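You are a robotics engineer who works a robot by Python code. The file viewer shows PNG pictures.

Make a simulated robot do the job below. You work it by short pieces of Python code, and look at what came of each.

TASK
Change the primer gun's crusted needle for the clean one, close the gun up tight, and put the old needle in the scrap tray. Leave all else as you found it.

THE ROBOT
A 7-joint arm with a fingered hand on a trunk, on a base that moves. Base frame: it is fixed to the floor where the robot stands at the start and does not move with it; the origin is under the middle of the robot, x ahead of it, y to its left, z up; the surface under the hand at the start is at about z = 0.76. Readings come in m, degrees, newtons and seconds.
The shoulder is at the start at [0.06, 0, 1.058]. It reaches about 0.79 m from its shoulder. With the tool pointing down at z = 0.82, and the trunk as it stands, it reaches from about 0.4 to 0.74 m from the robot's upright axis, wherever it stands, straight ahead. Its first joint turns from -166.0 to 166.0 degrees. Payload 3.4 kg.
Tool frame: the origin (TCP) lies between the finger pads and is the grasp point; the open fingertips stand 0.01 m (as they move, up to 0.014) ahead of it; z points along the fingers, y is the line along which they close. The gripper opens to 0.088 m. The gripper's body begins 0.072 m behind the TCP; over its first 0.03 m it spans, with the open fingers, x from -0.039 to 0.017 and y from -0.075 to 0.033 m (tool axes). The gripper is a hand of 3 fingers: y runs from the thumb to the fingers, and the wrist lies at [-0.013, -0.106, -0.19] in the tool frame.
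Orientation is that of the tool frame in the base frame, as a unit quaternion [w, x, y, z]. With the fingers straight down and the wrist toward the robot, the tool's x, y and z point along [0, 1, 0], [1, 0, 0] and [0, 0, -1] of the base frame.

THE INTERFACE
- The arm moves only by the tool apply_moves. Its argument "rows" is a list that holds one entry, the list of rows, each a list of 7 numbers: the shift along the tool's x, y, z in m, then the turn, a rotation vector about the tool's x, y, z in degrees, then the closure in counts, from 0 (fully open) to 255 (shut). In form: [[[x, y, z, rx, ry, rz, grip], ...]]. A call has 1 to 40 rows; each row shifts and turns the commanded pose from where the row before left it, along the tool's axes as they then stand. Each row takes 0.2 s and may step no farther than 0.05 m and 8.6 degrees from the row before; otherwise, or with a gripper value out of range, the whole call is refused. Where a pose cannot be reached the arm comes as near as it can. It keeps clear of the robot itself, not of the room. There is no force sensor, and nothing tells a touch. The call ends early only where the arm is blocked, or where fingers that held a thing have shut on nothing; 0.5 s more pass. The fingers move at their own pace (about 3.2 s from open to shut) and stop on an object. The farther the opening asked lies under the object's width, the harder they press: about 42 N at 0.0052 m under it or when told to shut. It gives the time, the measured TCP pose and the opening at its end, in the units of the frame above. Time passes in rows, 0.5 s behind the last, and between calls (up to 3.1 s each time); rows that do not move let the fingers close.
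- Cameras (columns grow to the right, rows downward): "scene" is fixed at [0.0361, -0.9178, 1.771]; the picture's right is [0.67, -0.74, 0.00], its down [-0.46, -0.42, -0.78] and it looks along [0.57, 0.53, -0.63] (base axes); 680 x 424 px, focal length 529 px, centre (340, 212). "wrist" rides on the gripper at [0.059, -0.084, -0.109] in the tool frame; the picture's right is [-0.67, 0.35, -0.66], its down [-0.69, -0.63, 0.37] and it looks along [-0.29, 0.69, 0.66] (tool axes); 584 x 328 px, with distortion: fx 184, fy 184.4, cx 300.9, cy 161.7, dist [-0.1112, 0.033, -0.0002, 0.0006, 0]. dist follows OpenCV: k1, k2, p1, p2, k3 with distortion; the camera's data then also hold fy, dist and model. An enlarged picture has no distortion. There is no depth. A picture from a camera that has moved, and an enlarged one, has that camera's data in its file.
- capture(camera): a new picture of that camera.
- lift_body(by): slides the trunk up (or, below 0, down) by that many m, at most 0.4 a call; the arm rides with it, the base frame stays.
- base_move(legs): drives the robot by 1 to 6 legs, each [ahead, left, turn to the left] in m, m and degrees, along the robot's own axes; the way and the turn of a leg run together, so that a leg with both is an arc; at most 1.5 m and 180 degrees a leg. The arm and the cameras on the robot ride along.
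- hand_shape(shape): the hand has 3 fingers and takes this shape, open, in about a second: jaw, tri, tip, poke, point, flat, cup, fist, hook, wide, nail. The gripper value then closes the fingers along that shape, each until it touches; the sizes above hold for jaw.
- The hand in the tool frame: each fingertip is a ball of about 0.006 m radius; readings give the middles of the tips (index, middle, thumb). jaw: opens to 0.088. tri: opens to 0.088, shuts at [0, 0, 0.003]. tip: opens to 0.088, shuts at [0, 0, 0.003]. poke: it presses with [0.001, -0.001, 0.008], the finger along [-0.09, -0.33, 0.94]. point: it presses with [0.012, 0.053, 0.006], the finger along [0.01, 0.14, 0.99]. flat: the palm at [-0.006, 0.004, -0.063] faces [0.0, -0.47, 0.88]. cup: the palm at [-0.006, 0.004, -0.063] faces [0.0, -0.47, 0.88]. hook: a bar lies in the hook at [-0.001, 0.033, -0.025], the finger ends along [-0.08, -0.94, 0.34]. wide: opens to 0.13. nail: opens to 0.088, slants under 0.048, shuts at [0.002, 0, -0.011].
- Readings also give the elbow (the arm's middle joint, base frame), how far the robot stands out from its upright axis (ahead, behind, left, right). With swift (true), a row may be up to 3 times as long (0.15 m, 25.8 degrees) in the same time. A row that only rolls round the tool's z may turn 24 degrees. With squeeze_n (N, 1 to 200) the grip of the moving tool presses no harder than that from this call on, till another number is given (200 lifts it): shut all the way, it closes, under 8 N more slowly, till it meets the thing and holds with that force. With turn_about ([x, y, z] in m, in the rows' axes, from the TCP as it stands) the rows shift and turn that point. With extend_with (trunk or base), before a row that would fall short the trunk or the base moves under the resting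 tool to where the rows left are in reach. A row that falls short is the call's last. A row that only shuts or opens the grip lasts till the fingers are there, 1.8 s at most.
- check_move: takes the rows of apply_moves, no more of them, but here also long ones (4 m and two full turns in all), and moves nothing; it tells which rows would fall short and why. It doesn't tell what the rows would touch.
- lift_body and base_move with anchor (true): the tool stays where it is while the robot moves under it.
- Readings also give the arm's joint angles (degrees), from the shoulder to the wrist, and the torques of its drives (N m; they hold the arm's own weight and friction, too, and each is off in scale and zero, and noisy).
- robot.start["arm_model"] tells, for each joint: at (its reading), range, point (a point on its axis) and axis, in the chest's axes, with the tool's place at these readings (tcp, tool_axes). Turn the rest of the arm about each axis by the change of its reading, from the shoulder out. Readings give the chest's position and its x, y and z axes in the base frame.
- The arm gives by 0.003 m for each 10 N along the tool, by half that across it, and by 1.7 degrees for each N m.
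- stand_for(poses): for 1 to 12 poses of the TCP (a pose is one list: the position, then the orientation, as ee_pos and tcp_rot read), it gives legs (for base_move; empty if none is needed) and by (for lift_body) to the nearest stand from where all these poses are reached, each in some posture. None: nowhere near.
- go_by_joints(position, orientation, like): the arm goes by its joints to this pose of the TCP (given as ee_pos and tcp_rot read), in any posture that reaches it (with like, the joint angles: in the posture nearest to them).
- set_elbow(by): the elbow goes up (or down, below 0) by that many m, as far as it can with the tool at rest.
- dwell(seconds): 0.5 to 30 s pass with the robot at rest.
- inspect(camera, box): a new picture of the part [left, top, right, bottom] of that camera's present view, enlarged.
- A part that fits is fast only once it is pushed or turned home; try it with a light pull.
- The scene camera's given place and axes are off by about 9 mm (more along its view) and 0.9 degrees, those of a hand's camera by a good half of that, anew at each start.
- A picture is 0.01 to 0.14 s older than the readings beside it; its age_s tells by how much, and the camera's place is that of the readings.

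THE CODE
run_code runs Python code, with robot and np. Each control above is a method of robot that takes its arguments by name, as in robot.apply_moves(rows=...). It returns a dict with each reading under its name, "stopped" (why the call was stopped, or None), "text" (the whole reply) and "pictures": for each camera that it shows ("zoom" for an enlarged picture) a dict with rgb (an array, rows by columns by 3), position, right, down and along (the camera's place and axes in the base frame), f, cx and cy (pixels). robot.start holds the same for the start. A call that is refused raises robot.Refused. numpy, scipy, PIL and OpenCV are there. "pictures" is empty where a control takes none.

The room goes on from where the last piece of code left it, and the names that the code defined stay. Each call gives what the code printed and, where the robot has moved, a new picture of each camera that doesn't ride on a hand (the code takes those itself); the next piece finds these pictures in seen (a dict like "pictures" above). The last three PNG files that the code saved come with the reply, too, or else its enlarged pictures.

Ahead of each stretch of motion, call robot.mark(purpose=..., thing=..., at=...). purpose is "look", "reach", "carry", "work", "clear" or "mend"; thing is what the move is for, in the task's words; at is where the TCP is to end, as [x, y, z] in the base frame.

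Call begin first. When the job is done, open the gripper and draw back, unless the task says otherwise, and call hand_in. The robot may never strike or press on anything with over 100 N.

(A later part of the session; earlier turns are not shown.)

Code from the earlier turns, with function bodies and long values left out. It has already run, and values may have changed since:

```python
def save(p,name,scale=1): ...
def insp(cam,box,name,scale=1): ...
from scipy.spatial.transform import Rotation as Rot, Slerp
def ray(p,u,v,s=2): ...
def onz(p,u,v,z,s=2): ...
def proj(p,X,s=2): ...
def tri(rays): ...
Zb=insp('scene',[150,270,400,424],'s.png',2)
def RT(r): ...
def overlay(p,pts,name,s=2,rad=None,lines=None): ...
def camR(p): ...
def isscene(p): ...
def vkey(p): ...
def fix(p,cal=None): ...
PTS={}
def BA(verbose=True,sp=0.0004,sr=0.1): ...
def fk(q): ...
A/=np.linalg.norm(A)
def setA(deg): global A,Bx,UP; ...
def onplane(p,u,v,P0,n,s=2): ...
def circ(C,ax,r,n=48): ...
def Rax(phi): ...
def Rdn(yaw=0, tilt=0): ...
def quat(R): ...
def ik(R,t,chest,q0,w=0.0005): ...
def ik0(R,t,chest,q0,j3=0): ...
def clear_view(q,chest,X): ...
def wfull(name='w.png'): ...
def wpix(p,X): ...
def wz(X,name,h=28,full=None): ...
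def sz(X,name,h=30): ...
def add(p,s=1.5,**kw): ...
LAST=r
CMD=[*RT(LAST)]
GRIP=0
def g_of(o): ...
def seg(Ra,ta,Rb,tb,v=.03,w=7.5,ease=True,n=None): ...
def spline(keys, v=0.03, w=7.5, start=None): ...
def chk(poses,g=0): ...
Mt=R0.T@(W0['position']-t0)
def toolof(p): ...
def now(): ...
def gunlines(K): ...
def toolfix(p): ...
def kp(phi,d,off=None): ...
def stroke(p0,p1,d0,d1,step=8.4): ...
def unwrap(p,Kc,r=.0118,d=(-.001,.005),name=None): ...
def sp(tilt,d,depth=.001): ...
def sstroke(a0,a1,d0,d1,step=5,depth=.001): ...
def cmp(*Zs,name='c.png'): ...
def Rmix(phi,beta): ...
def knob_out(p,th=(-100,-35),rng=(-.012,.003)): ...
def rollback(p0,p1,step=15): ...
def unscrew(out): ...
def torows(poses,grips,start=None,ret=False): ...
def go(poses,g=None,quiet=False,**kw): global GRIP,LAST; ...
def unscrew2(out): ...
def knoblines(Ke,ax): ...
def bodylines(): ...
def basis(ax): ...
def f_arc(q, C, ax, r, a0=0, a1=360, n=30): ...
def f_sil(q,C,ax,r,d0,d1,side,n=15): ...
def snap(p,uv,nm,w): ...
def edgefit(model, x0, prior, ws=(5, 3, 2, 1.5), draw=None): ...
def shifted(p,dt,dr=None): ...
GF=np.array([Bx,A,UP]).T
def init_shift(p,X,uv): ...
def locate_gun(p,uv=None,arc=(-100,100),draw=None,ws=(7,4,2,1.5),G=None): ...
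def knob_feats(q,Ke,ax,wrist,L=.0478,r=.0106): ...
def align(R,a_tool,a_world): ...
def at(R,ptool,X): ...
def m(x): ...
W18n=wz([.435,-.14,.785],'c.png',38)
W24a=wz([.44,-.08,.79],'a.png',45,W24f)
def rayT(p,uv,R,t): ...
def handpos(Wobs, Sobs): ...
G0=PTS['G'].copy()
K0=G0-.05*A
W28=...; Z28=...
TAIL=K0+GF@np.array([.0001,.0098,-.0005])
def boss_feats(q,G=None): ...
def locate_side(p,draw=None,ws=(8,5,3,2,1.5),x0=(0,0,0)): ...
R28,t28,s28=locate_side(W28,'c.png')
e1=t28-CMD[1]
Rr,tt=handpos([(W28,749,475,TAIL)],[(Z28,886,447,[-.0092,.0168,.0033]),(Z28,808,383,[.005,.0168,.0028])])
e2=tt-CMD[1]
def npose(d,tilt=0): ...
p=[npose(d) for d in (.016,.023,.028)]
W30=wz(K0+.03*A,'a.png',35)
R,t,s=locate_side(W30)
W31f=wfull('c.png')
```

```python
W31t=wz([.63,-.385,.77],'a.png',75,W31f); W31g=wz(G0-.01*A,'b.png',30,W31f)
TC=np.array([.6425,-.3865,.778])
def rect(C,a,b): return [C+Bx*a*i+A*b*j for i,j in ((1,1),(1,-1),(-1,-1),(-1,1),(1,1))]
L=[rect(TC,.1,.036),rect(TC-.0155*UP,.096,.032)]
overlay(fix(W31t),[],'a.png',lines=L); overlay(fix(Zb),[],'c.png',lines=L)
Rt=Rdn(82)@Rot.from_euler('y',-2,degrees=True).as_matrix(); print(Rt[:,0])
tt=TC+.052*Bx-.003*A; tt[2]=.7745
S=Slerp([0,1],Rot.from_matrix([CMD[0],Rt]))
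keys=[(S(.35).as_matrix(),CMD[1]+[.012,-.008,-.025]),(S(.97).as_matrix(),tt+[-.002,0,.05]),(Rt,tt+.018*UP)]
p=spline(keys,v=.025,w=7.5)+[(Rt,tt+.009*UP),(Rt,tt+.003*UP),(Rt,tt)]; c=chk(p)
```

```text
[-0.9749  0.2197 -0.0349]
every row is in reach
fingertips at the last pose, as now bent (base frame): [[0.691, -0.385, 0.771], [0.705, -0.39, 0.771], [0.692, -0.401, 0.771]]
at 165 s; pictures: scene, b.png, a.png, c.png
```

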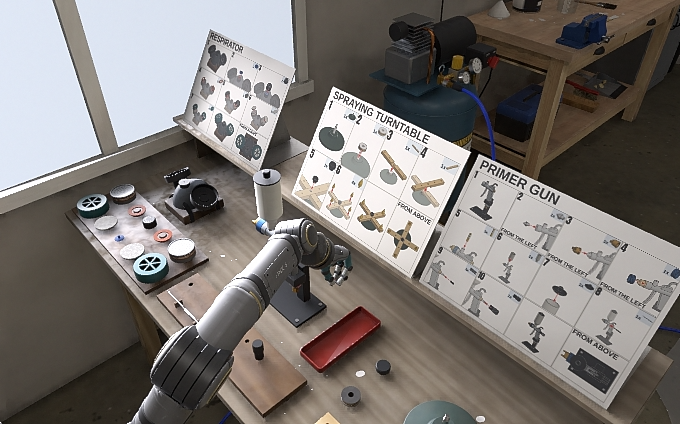

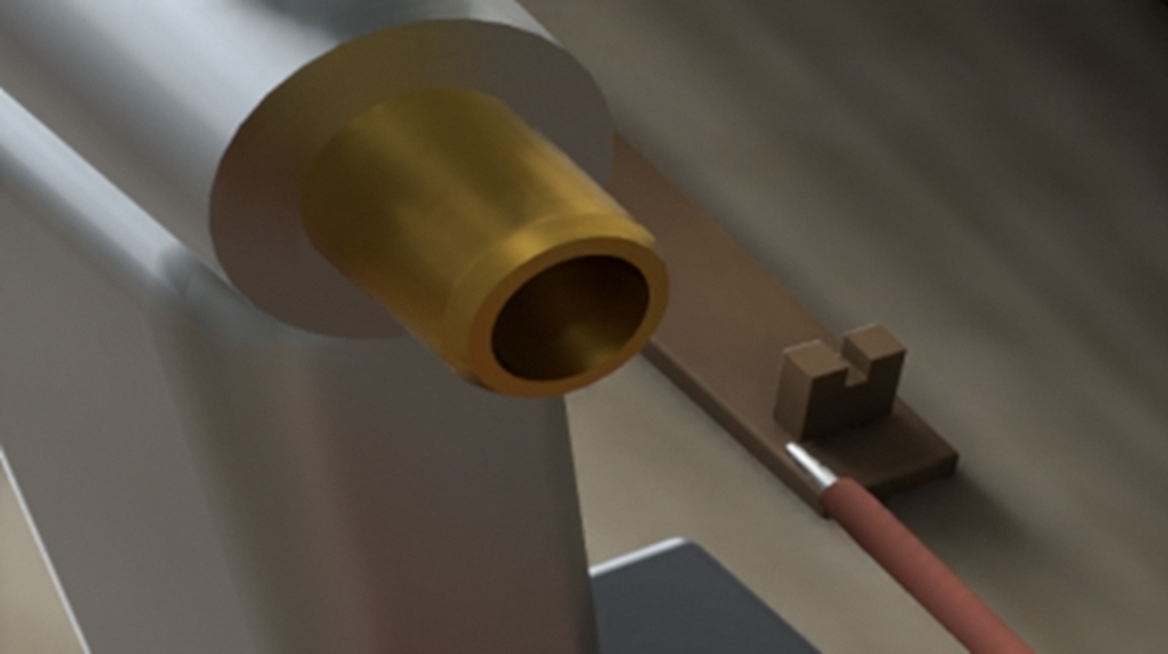

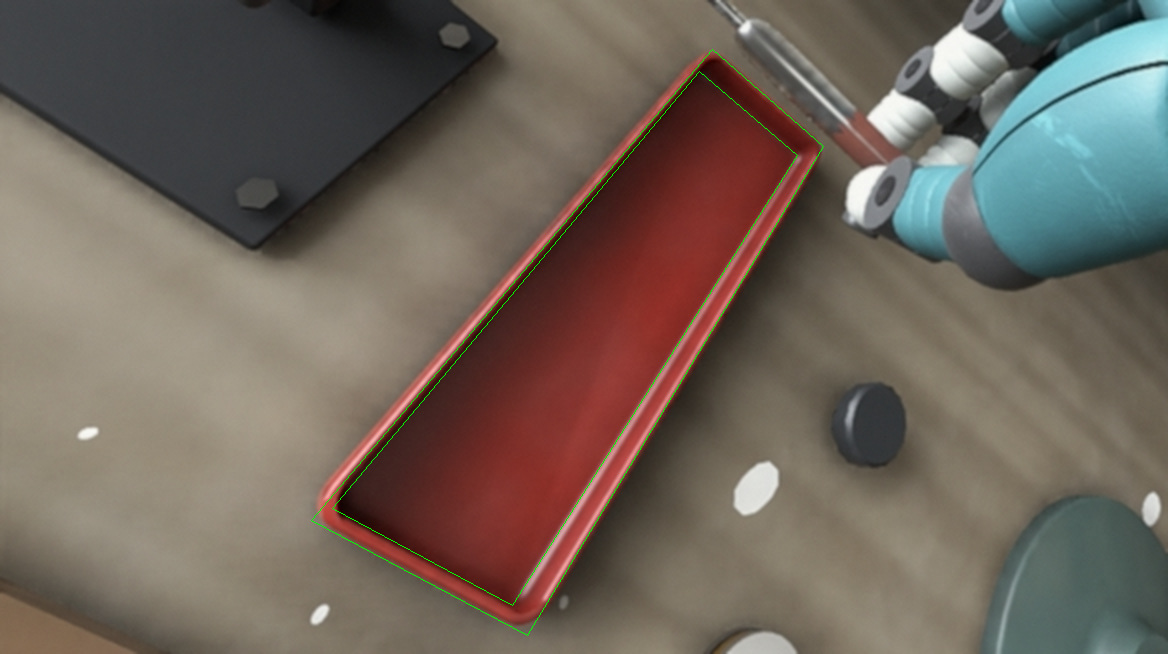

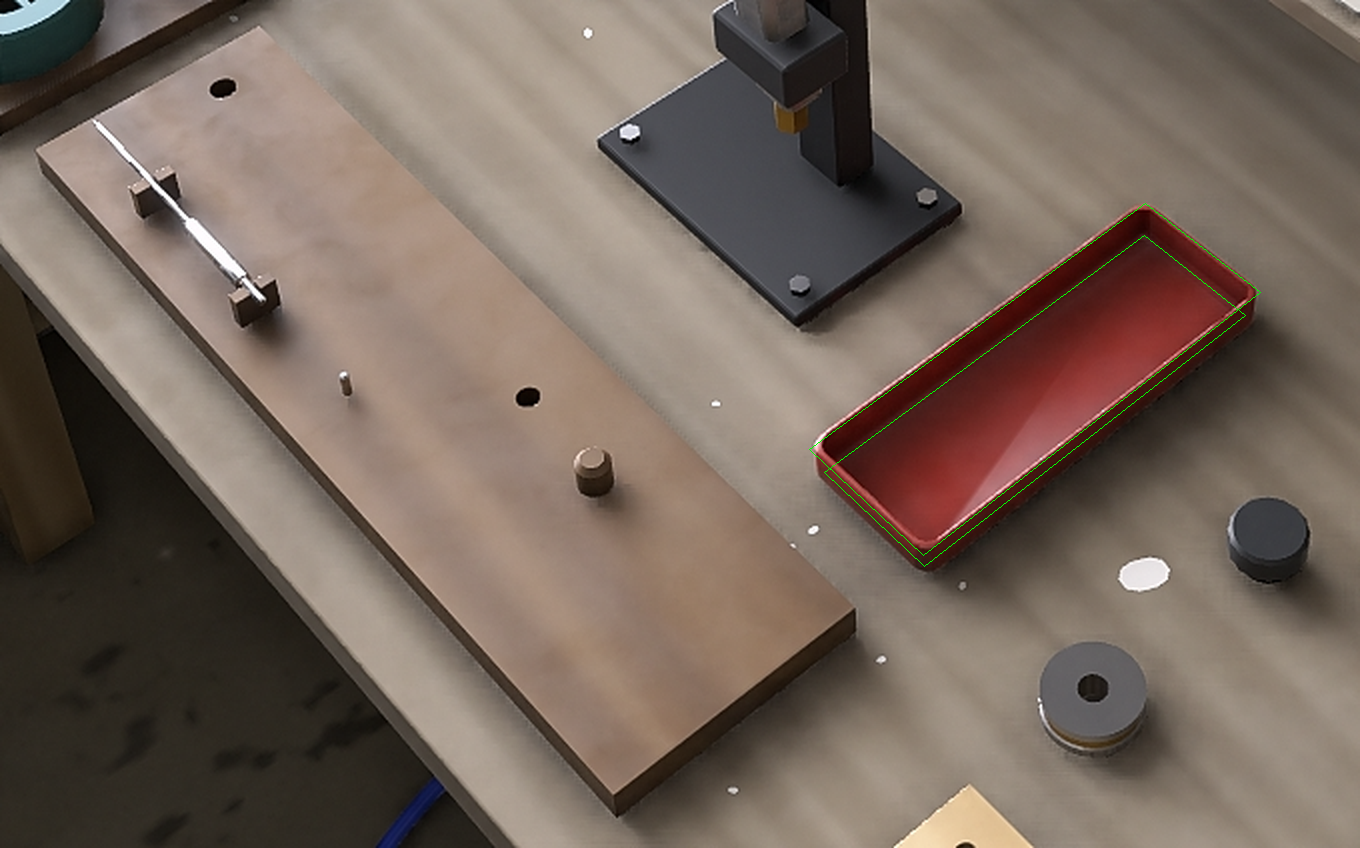

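```python
robot.mark(purpose='carry',thing="crusted needle",at=[float(a) for a in tt])
r=go(p,255); now(); W32=wz(TC,'a.png',75); Z32=sz(TC,'b.png',38)
```

```text
t 168.6 stopped None pos [ 0.6954 -0.394   0.7751] err mm [ 1.3 -0.3  0.6] deg [0.12 0.15 0.19] open 0.0009
  q [28.0, 83.6, 77.1, 35.6, -40.3, 75.1, -76.6] tq [-0.43, -13.86, 3.66, -1.38, 0.36, -0.07, 0.01] tips [[0.0051, 0.0073, 0.0024], [-0.0099, 0.0055, 0.0033], [-0.0004, -0.008, 0.0036]] chest z 0.9475
settled [ 0.6943 -0.3949  0.7761] err mm [ 0.19 -1.21  1.59] deg [0.27 0.16 0.07]
at 169 s; pictures: scene, a.png, b.png
```

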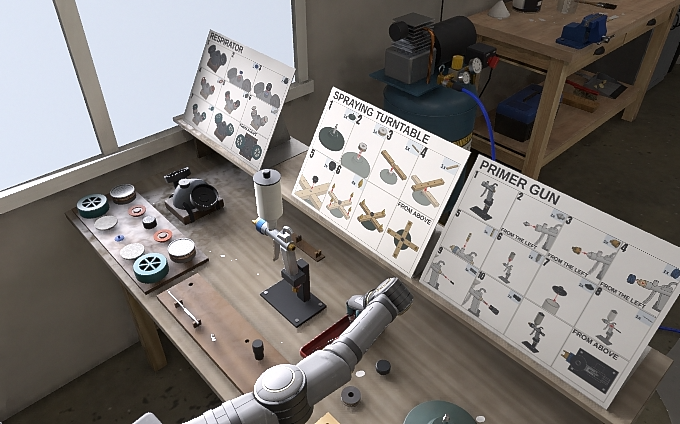

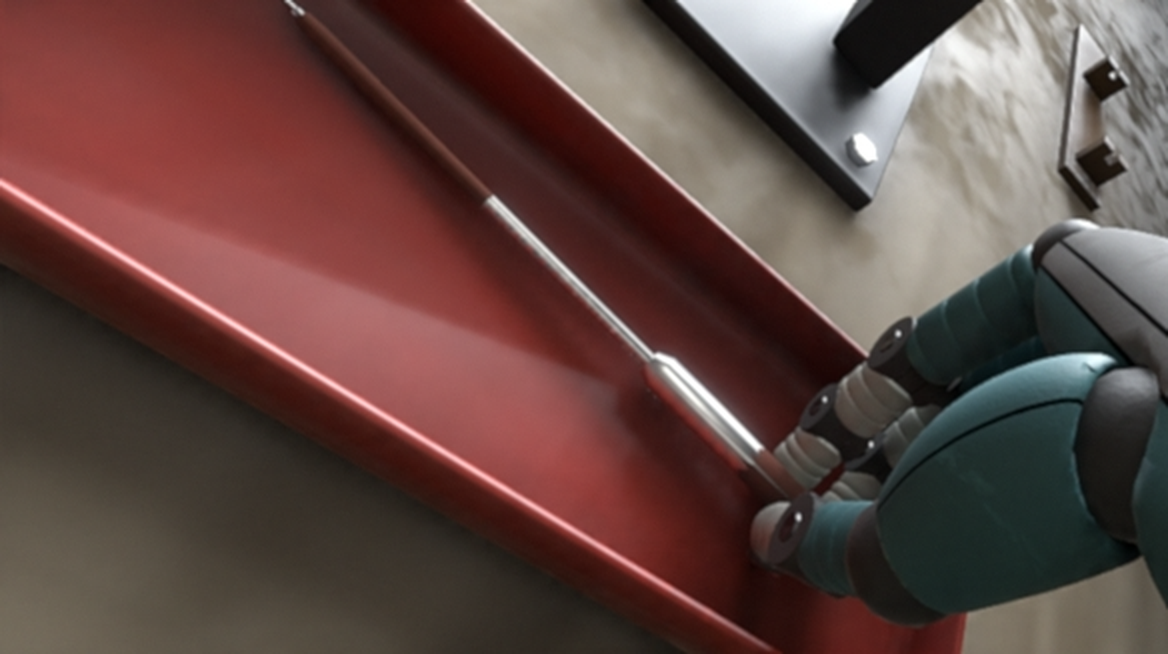

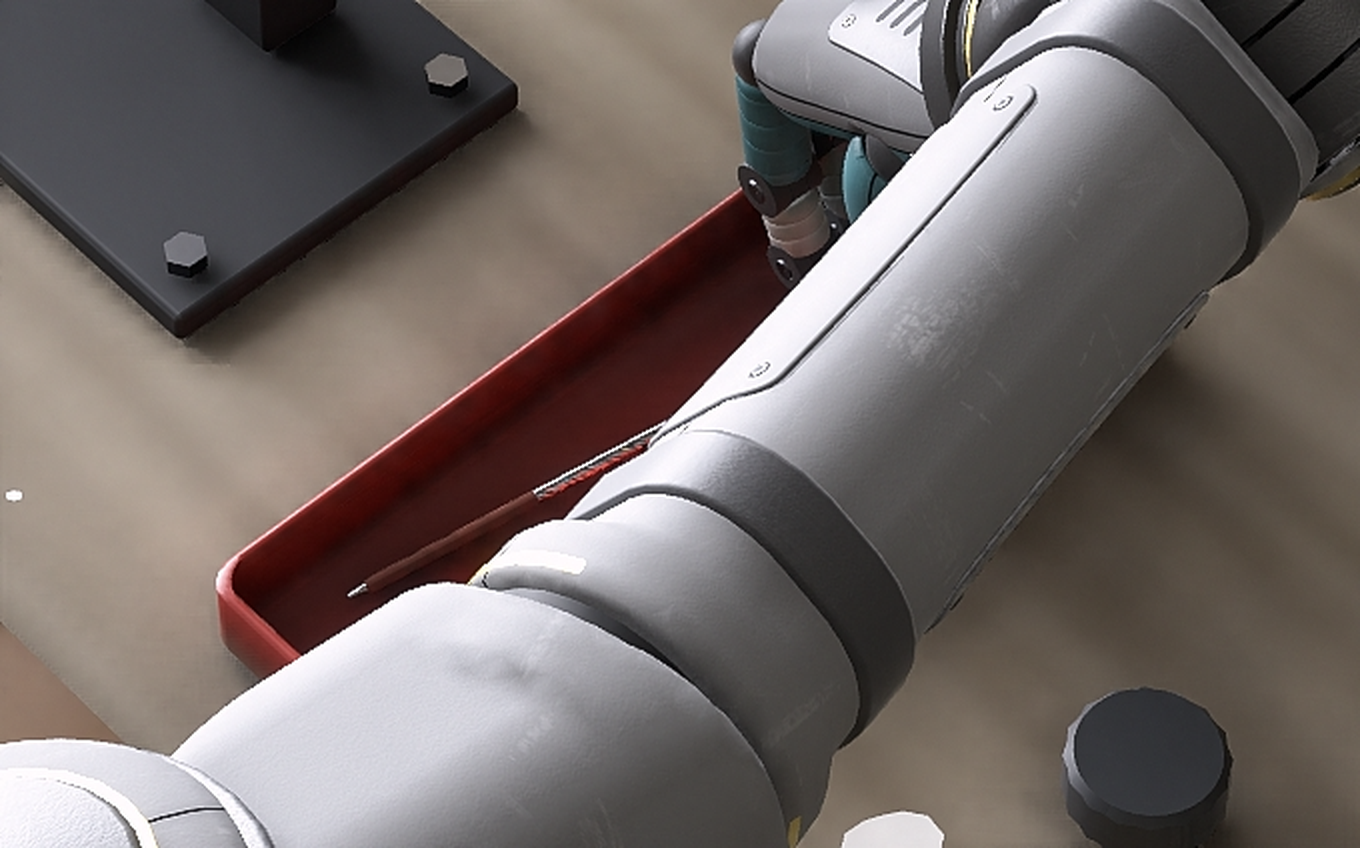

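```python
R,t=CMD; t=t-.003*UP
r=go([(R,t),(R,t)],255,quiet=True)
robot.mark(purpose='clear',thing="crusted needle",at=[float(a) for a in t+.04*UP])
r=go([(R,t),(R,t+.006*UP),(R,t+.02*UP),(R,t+.04*UP)],g_of(.018),quiet=True)
W33=wz(TC,'c.png',75)
NT=PTS['ntail'].copy(); NT[2]=.7901; ND=PTS['ntip']-NT; NL=np.linalg.norm(ND); ND/=NL; print(ND,NL,GF.T@ND)
Rn=align(Rdn(0),np.array([1.,0,0]),A+UP*.003)
gp=at(Rn,np.array([0,-.0003,.0028]),NT+.0275*ND)
robot.mark(purpose='reach',thing="clean needle",at=[float(a) for a in gp[1]])
keys=[(Rdn(72),CMD[1]+[-.025,0,.03]),(Rdn(35),np.array([.54,-.335,.885])),(Rdn(8),np.array([.46,-.18,.875])),(Rn,gp[1]+[0,-.003,.045]),(Rn,gp[1]+.018*UP)]
p=spline(keys,v=.03,w=7.5); print(len(p)); c=chk(p+[gp])
ch=np.array(LAST['chest position'])
for tl in (15,25,35,45):
    for d in (-.085,-.02,.028):
        q,e=ik0(*npose(d,tl),ch,np.array([46,27,66,89,-47,49,37.]),j3=60); print(tl,d,q.round(),round(clear_view(q,ch,G0-.012*A),3))
cam=[R_@Mt+t_ for R_,t_ in p]; print(np.array(cam)[:12],np.array([t_+R_@np.array([0,.05,-.05]) for R_,t_ in p])[:12])
```

```text
[0.0803 0.9967 0.0075] 0.14584935779869138 [-0.0016  1.      0.0075]
18
every row is in reach
fingertips at the last pose, as now bent (base frame): [[0.452, -0.085, 0.789], [0.451, -0.099, 0.79], [0.422, -0.087, 0.791]]
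15 -0.085 [ 46.  12.  60. 105. -55.  26.  55.] -0.014
15 -0.02 [ 33.  19.  60. 100. -68.  36.  69.] -0.03
15 0.028 [ 24.  25.  60.  94. -75.  45.  74.] -0.005
25 -0.085 [ 48.   7.  60. 114. -91.  17.  94.] 0.007
25 -0.02 [ 35.  15.  60. 109. -92.  31.  95.] -0.016
25 0.028 [ 25.  22.  60. 103. -94.  42.  94.] -0.009
35 -0.085 [  48.    6.   60.  122. -134.   24.  137.] 0.024
35 -0.02 [  35.   14.   60.  117. -119.   36.  121.] -0.001
35 0.028 [  25.   21.   60.  111. -115.   46.  115.] -0.009
45 -0.085 [  47.    9.   60.  128. -151.   40.  151.] 0.04
45 -0.02 [  34.   17.   60.  122. -137.   49.  136.] 0.004
45 0.028 [  25.   24.   60.  116. -132.   56.  128.] -0.005
[[ 0.6037 -0.4567  0.9309]
 [ 0.5803 -0.447   0.9513]
 [ 0.5509 -0.4318  0.9641]
 [ 0.5192 -0.4106  0.9755]
 [ 0.4882 -0.385   0.9848]
 [ 0.4606 -0.3569  0.9912]
 [ 0.4395 -0.3282  0.9937]
 [ 0.4236 -0.3018  0.9934]
 [ 0.4096 -0.2709  0.9926]
 [ 0.3976 -0.2366  0.9912]
 [ 0.3877 -0.2008  0.9893]
 [ 0.3798 -0.1649  0.9869]] [[ 0.6988 -0.3454  0.8737]
 [ 0.6872 -0.3478  0.8926]
 [ 0.6694 -0.3467  0.9054]
 [ 0.6474 -0.3409  0.9168]
 [ 0.624  -0.3319  0.9261]
 [ 0.602  -0.3213  0.9325]
 [ 0.5842 -0.3105  0.935 ]
 [ 0.5693 -0.2959  0.9347]
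 [ 0.5553 -0.2762  0.9339]
 [ 0.5425 -0.2533  0.9325]
 [ 0.5308 -0.2286  0.9306]
 [ 0.5204 -0.2037  0.9282]]
at 172 s; pictures: scene, c.png
```

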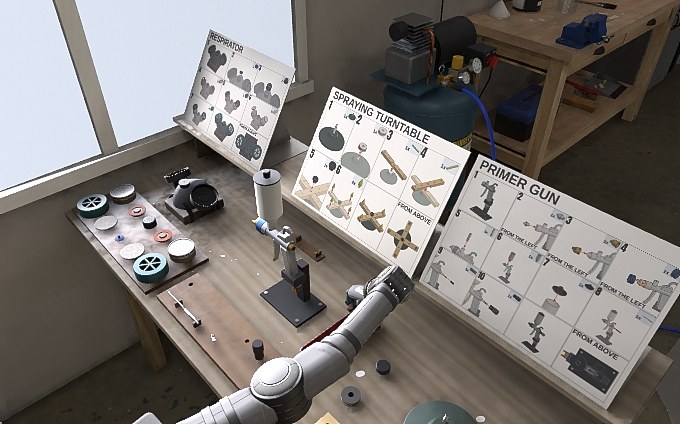

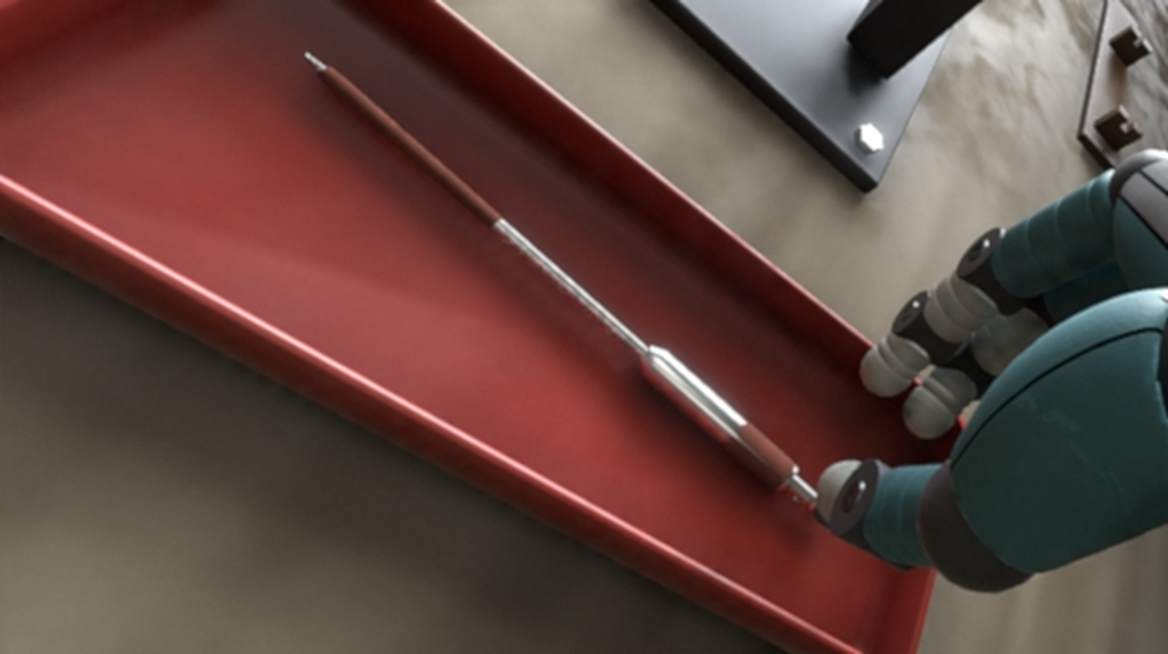

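```python
r=go(p,g_of(.024)); R,t=now(); W34=wz(NT+.025*ND,'a.png',40); Z34=sz(NT+.03*ND,'b.png',25)
print({n:proj(fix(W34),PTS[n]).round() for n in ('crA','crB','ntail')})
```

```text
t 176.3 stopped None pos [ 0.436  -0.0858  0.8112] err mm [-1.   3.   0.1] deg [-0.33  0.18  0.24] open 0.022
  q [80.7, -30.3, 129.3, 109.8, -16.7, 32.0, 74.3] tq [0.27, 8.41, -2.1, -4.36, -0.2, -0.11, -0.01] tips [[0.0049, 0.0184, 0.0039], [-0.0089, 0.0189, 0.004], [0.0004, -0.0193, 0.0019]] chest z 0.9475
settled [ 0.4354 -0.0885  0.8119] err mm [-1.51  0.28  0.82] deg [-0.21  0.2   0.28]
{'crA': array([762., 350.]), 'crB': array([701., 491.]), 'ntail': array([738., 443.])}
at 176 s; pictures: scene, a.png, b.png
```

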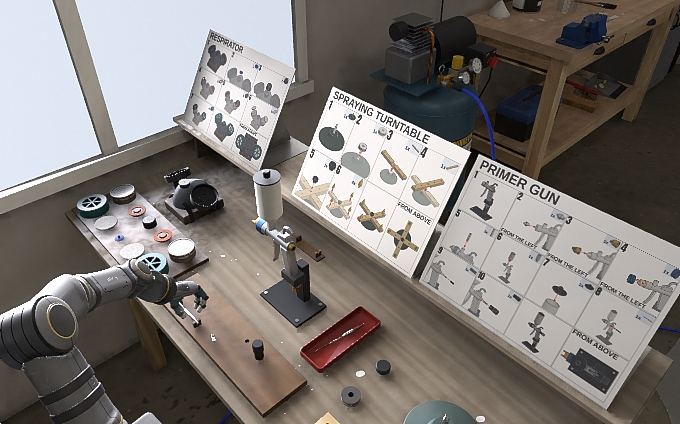

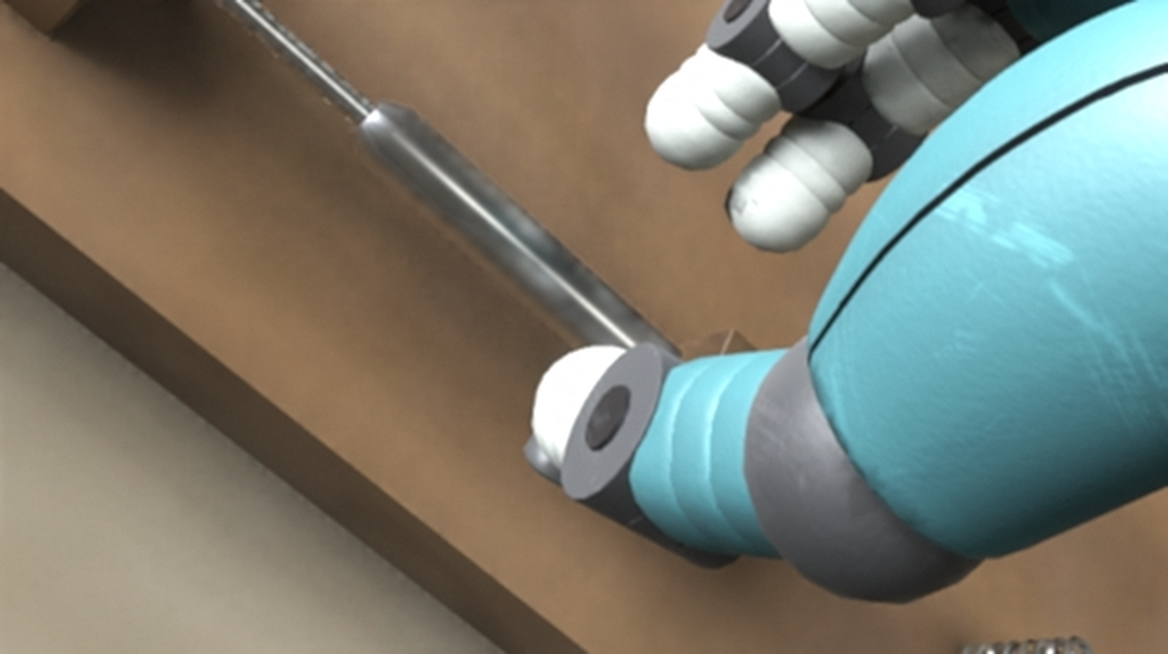

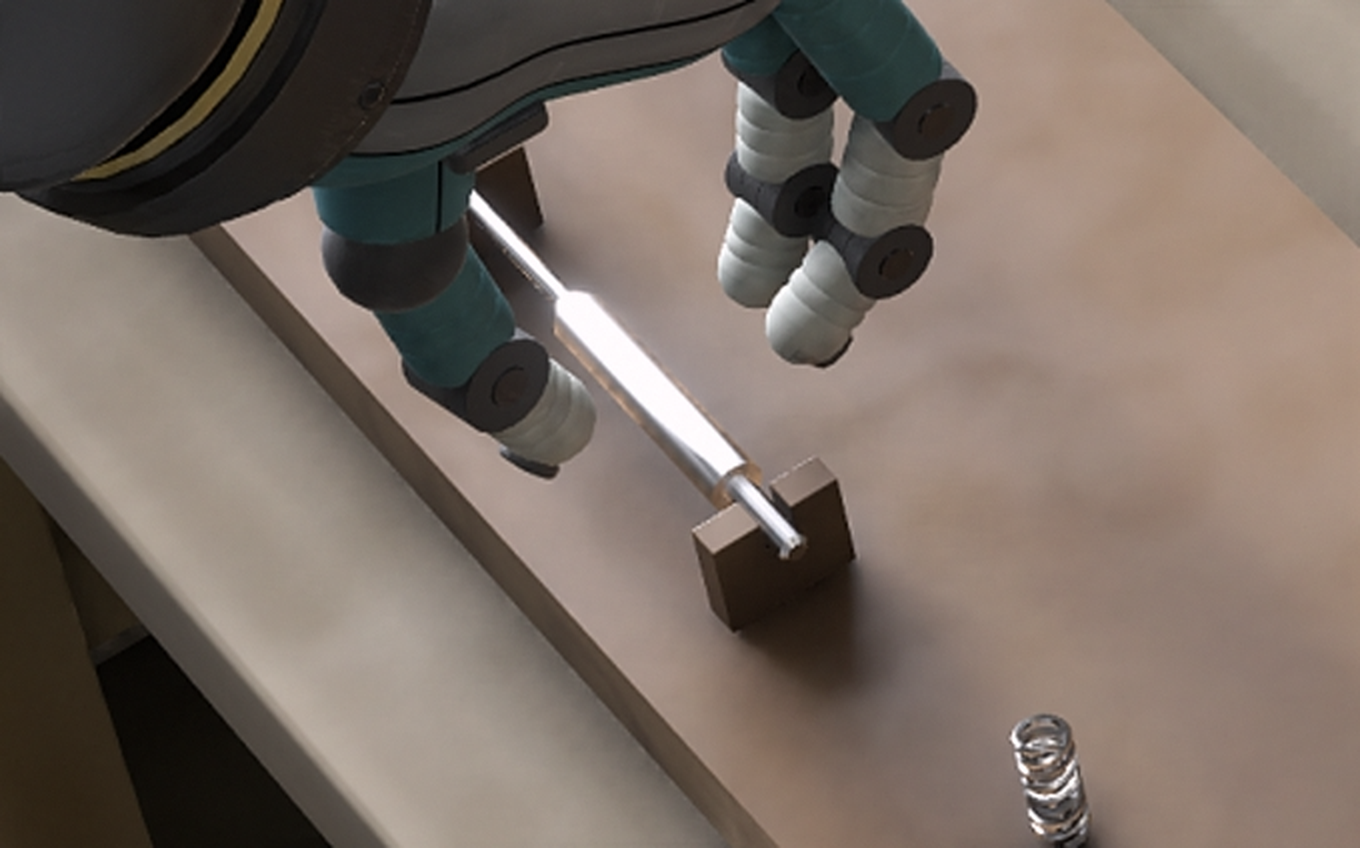

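```python
SLF,e=tri([ray(fix(Z34),571,308),ray(fix(W24a),488,185)]); print(SLF,e,GF.T@(SLF-NT))
SLR,e=tri([ray(fix(Z34),738,485),ray(fix(W24a),703,488),ray(fix(W18n),626,133)]); print(SLR,e,GF.T@(SLR-NT))
CF,e=tri([ray(fix(Z34),817,457),ray(fix(W24a),794,488)]); print(CF,e,GF.T@(CF-NT))
Rr,tt=handpos([(W34,383,125,SLF),(W34,733,330,CF)],[(Z34,804,326,[-.0092,.0186,.0033]),(Z34,755,269,[.005,.0186,.0030])]); e=tt-CMD[1]; print(e*1e3)
CMD[1]=CMD[1]+e
p=[(Rn,gp[1]+h*UP) for h in (.012,.005,.001,0)]
r=go(p+[p[-1]]*3,[GRIP]*5+[255]*2,squeeze_n=20); now()
W35f=wfull(None); W35=wz(NT+.08*ND,'a.png',75,W35f); Z35=sz(NT+.03*ND,'b.png',25); W35t=wz(NT+.14*ND,'c.png',30,W35f)
```

```text
[ 0.4394 -0.0566  0.7906] [0.0004420153544024948, 0.0004420153544024248] [0.     0.0599 0.0005]
[ 0.4358 -0.1012  0.7903] [0.0003211109599609057, 0.00032358946335242977, 0.0002459024670266689] [0.0001 0.0151 0.0002]
[ 0.4455 -0.1072  0.7924] [0.0001588003056850674, 0.0001588003056851285] [0.0103 0.0099 0.0023]
res [ 0.4  1.  -1.2  0.1 -0.2 -0.4 -0.5 -3.3  2.9 -2.2  2.6 -3.3  0.  -3.3]
[-1.1067  1.2851 -0.4245]
t 178.9 stopped None pos [ 0.4383 -0.0893  0.7937] err mm [ 1.4 -0.4  0.6] deg [-0.33  0.18  0.24] open 0.0021
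  q [81.8, -32.9, 130.1, 110.6, -15.6, 29.1, 74.6] tq [-0.19, 8.34, -2.33, -4.29, -0.24, -0.08, 0.0] tips [[0.0052, 0.0052, 0.0024], [-0.0088, 0.0062, 0.0035], [0.0, -0.009, 0.0014]] chest z 0.9475
settled [ 0.4386 -0.0893  0.7945] err mm [ 1.62 -0.39  1.33] deg [-0.22  0.22  0.33]
at 179 s; pictures: scene, a.png, b.png, c.png
```

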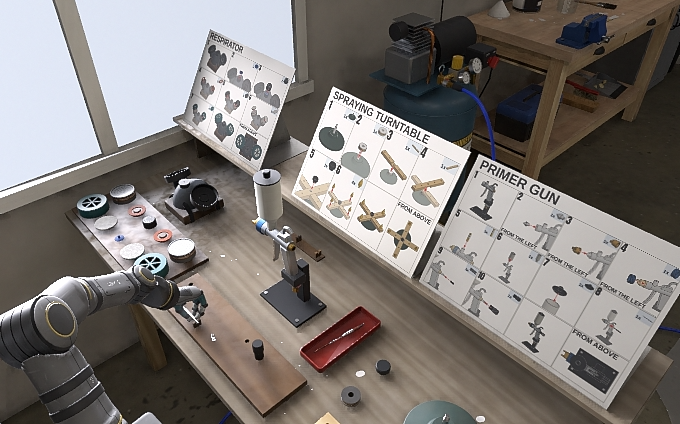

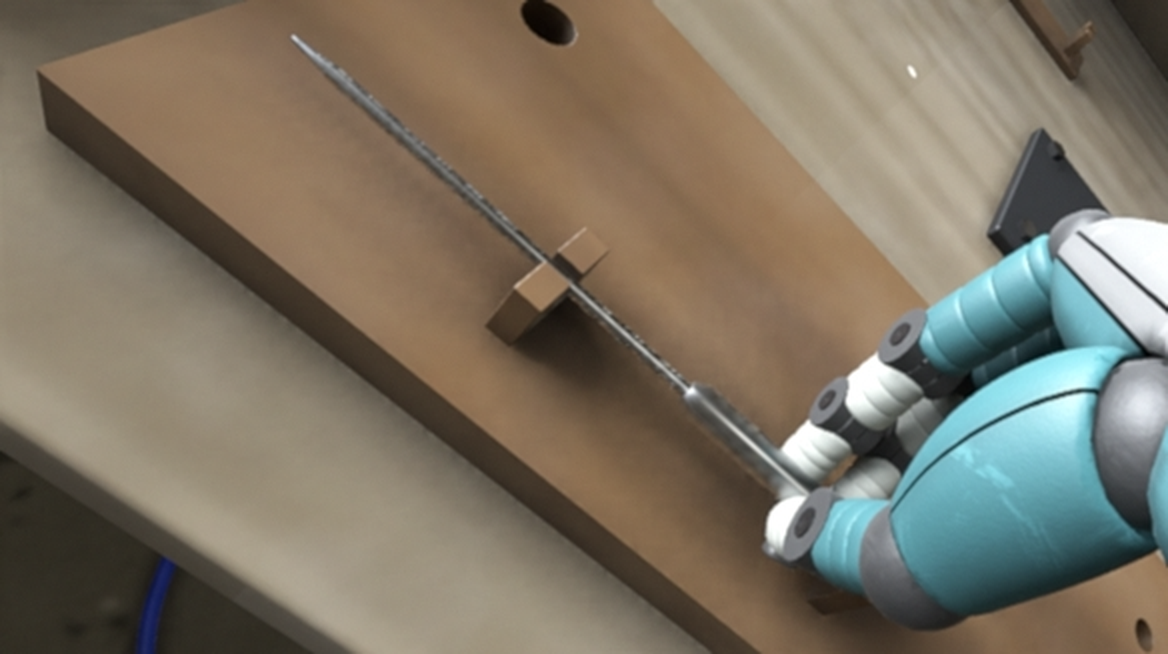

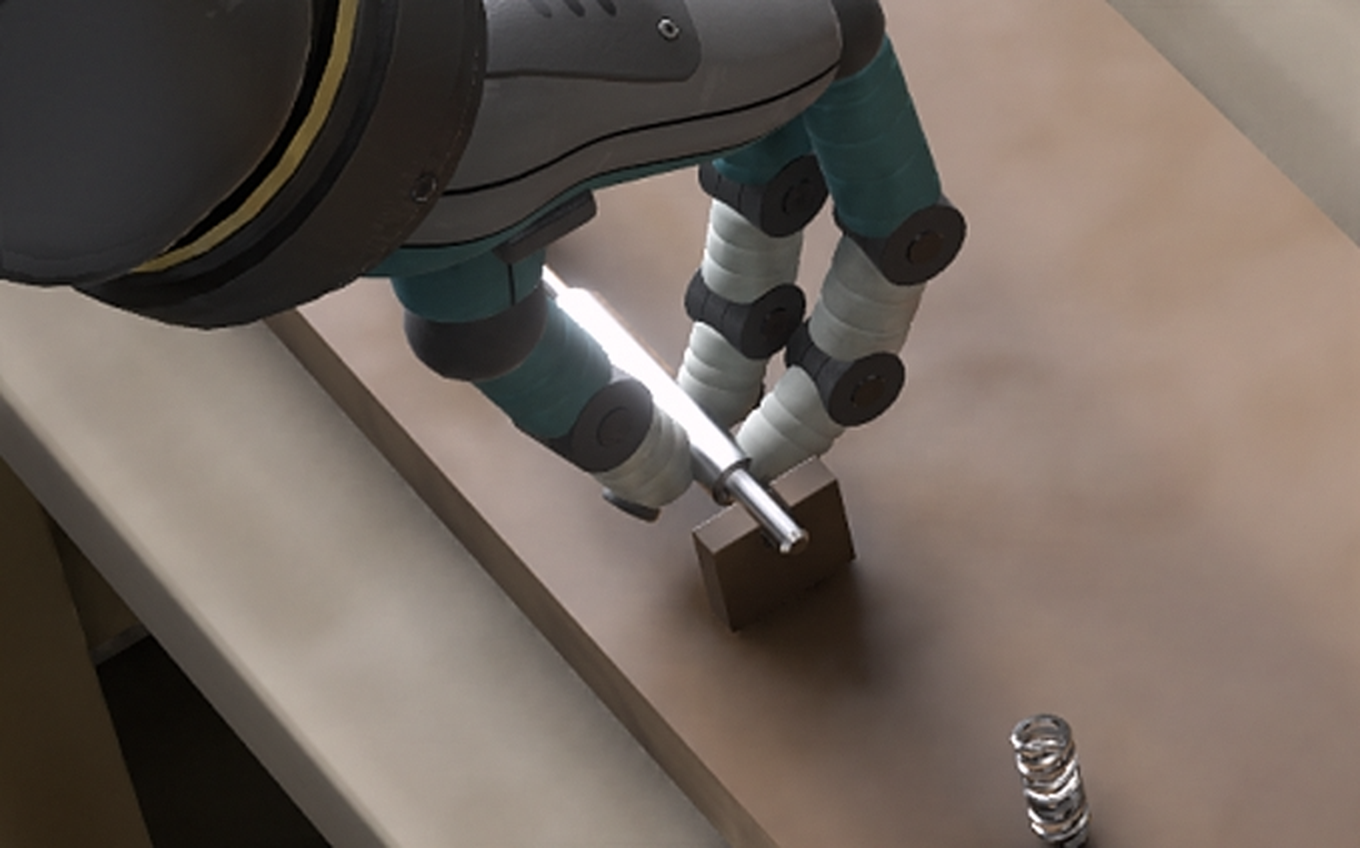

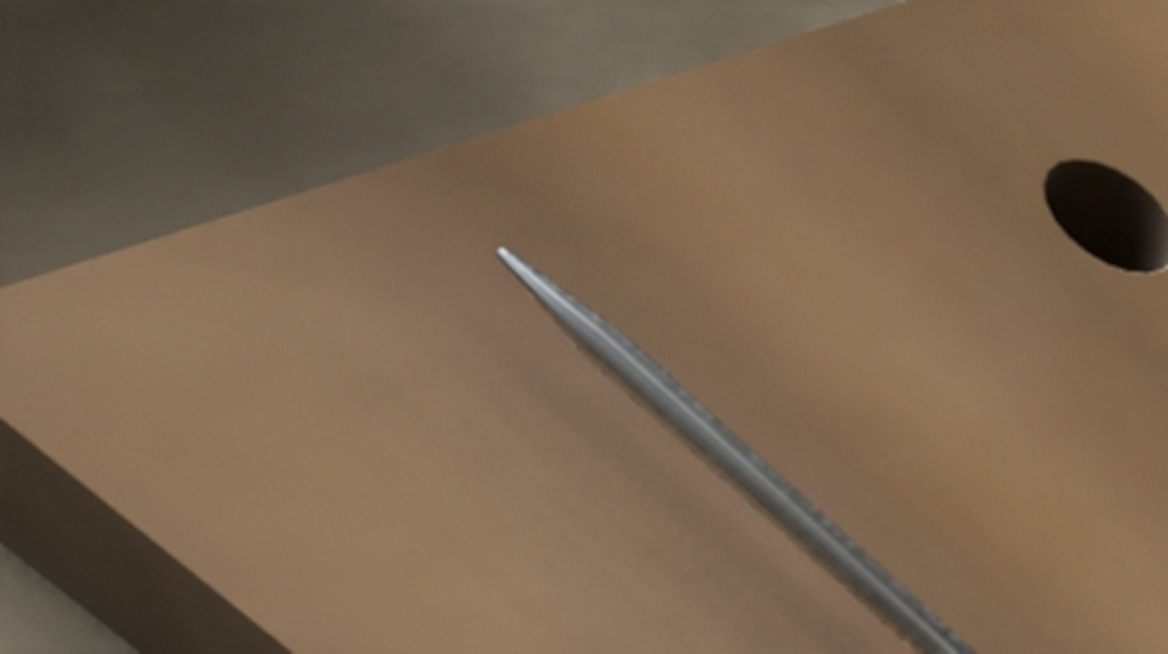

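```python
robot.mark(purpose='carry',thing="clean needle",at=[float(a) for a in npose(.028,35)[1]])
R,t=CMD
r=go([(R,t-.0008*Bx+h*UP) for h in (.003,.009,.018,.028)],255); R,t=now()
W36=wz(t+R@[.055,0,0],'c.png',75); W36t=wz(t+R@[.115,0,0],'a.png',30); Z36=sz(t+R@[.0,0,0],'b.png',25)
print(proj(fix(W36t),t+R@[.1185,-.0015,.003]))
```

```text
t 180.1 stopped None pos [ 0.4371 -0.0873  0.8227] err mm [1.  1.5 1.6] deg [-0.25  0.1  -0.08] open 0.0018
  q [79.4, -29.2, 127.5, 109.6, -16.4, 33.5, 73.3] tq [-0.29, 7.41, -2.35, -4.7, -0.18, -0.02, 0.04] tips [[0.0038, 0.0052, 0.0029], [-0.0088, 0.0062, 0.0035], [0.0, -0.009, 0.0014]] chest z 0.9475
settled [ 0.4364 -0.0903  0.8221] err mm [ 0.25 -1.49  0.95] deg [-0.24  0.23 -0.17]
[530.2228 331.6134]
at 180 s; pictures: scene, c.png, a.png, b.png
```

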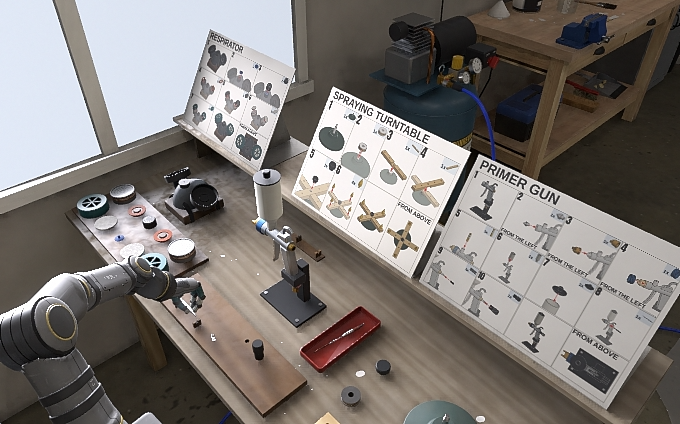

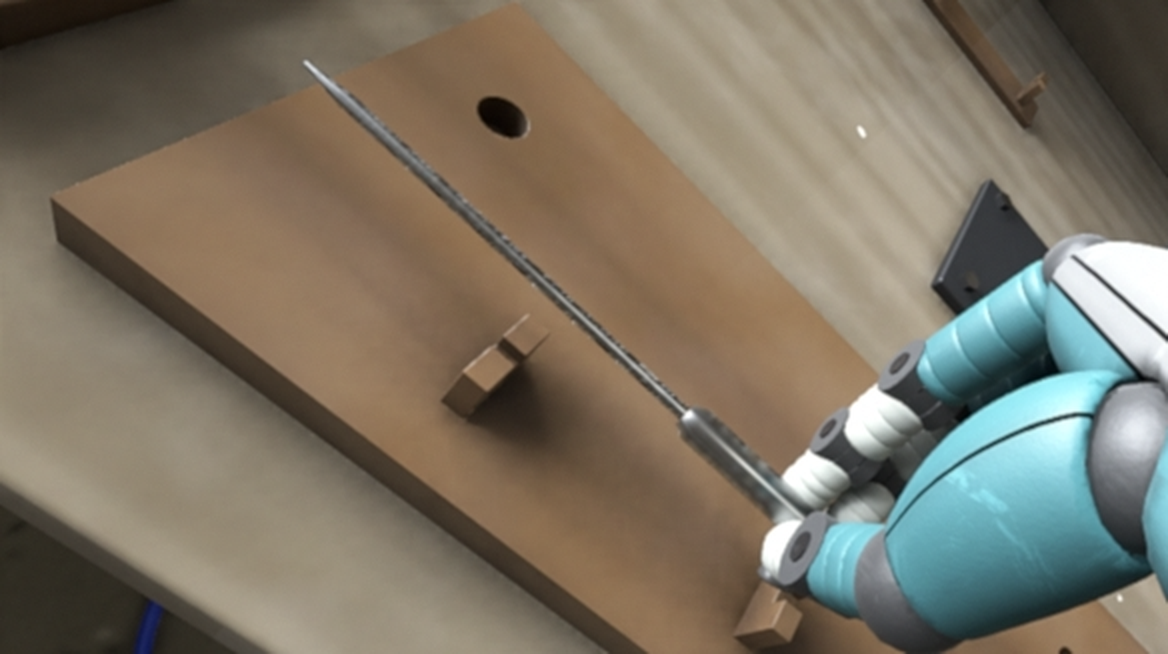

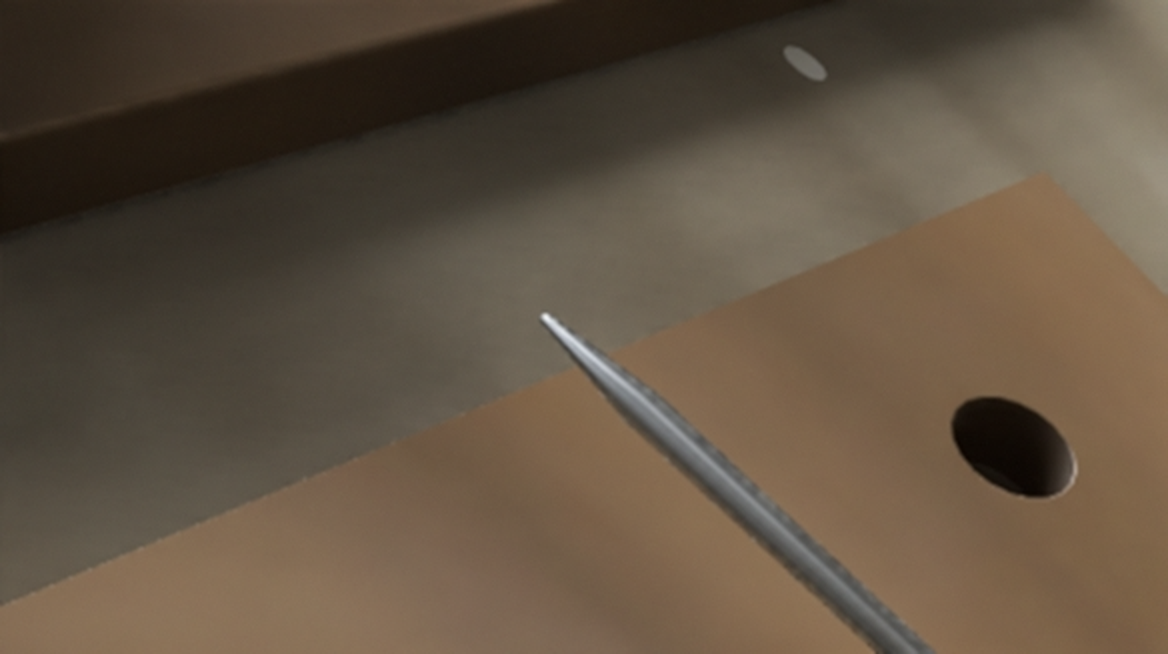

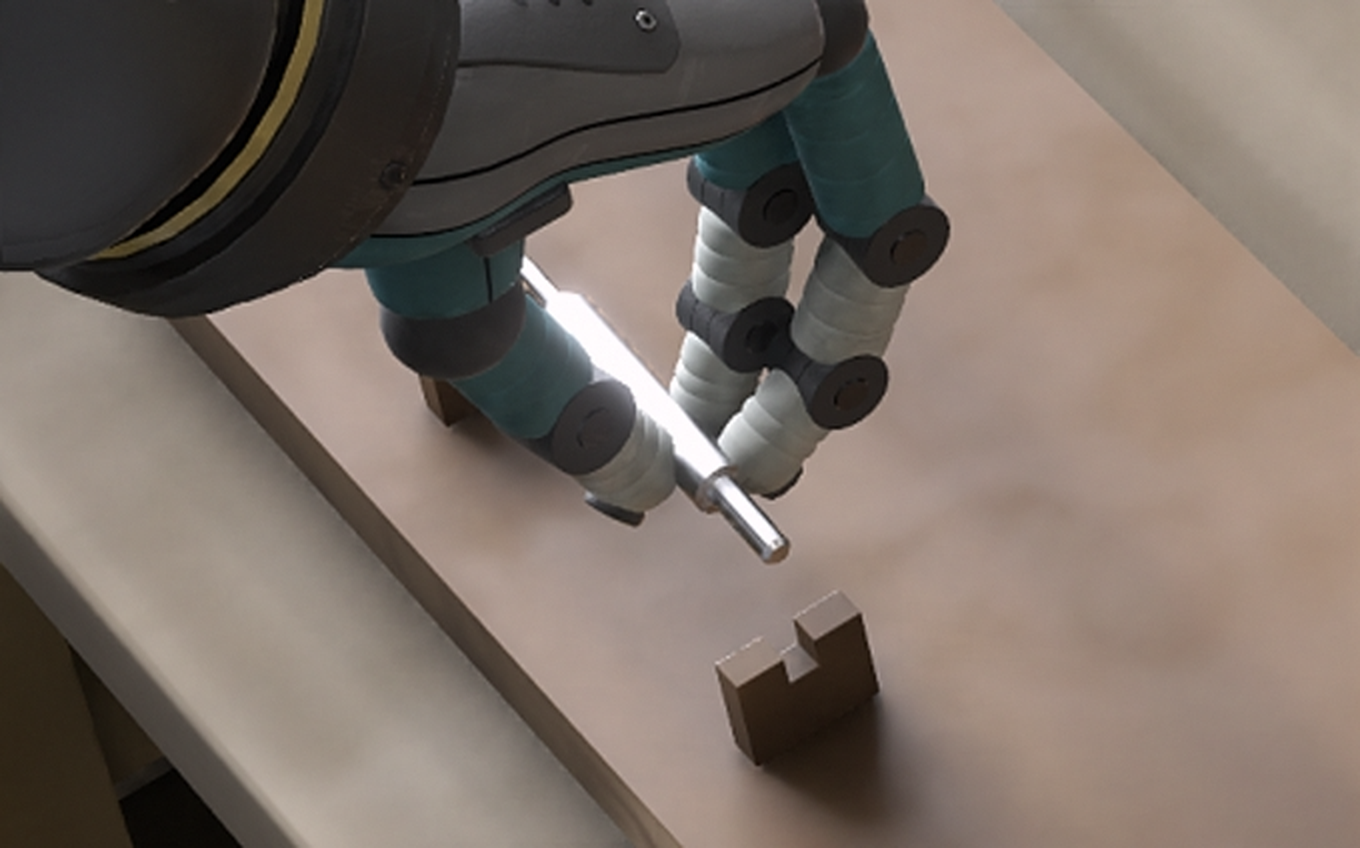

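```python
TL=32
NTIP=np.array([.1185,.0003,.0017]); NC=np.array([0,-.0012,.003]); na=(NTIP-NC)/np.linalg.norm(NTIP-NC)
Ri=align(Rdn(0,TL),na,A); MOUTH=G0-.010*A
tg=at(Ri,NTIP,MOUTH-.008*A); S=Slerp([0,1],Rot.from_matrix([CMD[0],Ri]))
keys=[(CMD[0],CMD[1]+[.01,-.03,.04]),(S(.1).as_matrix(),np.array([.53,-.30,.94])),(S(.8).as_matrix(),tg[1]-.02*A-.018*Bx),(Ri,tg[1]-.012*A),(Ri,tg[1]-.005*A)]
p=spline(keys,v=.028,w=6)+[tg]; print(len(p)); c=chk(p+[(Ri,tg[1]+.11*A)])
if 'every row is in reach' in c['text']:
    r=go(p,255); R,t=now(); W37f=wfull(None); W37=wz(t+R@[.06,0,0],'c.png',78,W37f); W37t=wz(MOUTH,'a.png',30,W37f); Z37=sz(MOUTH-.06*A,'b.png',32)
```

```text
18
every row is in reach
fingertips at the last pose, as now bent (base frame): [[0.65, -0.25, 0.963], [0.65, -0.263, 0.964], [0.638, -0.253, 0.957]]
t 184.2 stopped None pos [ 0.6351 -0.3627  0.963 ] err mm [ 1.  -0.4 -0.4] deg [-0.14  0.02  0.15] open 0.0017
  q [109.9, -7.0, 116.1, 119.3, -139.8, 13.0, 149.5] tq [-0.4, 4.12, -0.56, -5.16, -0.01, 0.72, -0.02] tips [[0.0063, 0.0035, 0.0026], [-0.0088, 0.0059, 0.0044], [-0.0009, -0.0089, 0.0018]] chest z 0.9478
settled [ 0.6341 -0.3635  0.9638] err mm [ 0.01 -1.17  0.32] deg [-0.11  0.15  0.  ]
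at 184 s; pictures: scene, c.png, a.png, b.png
```

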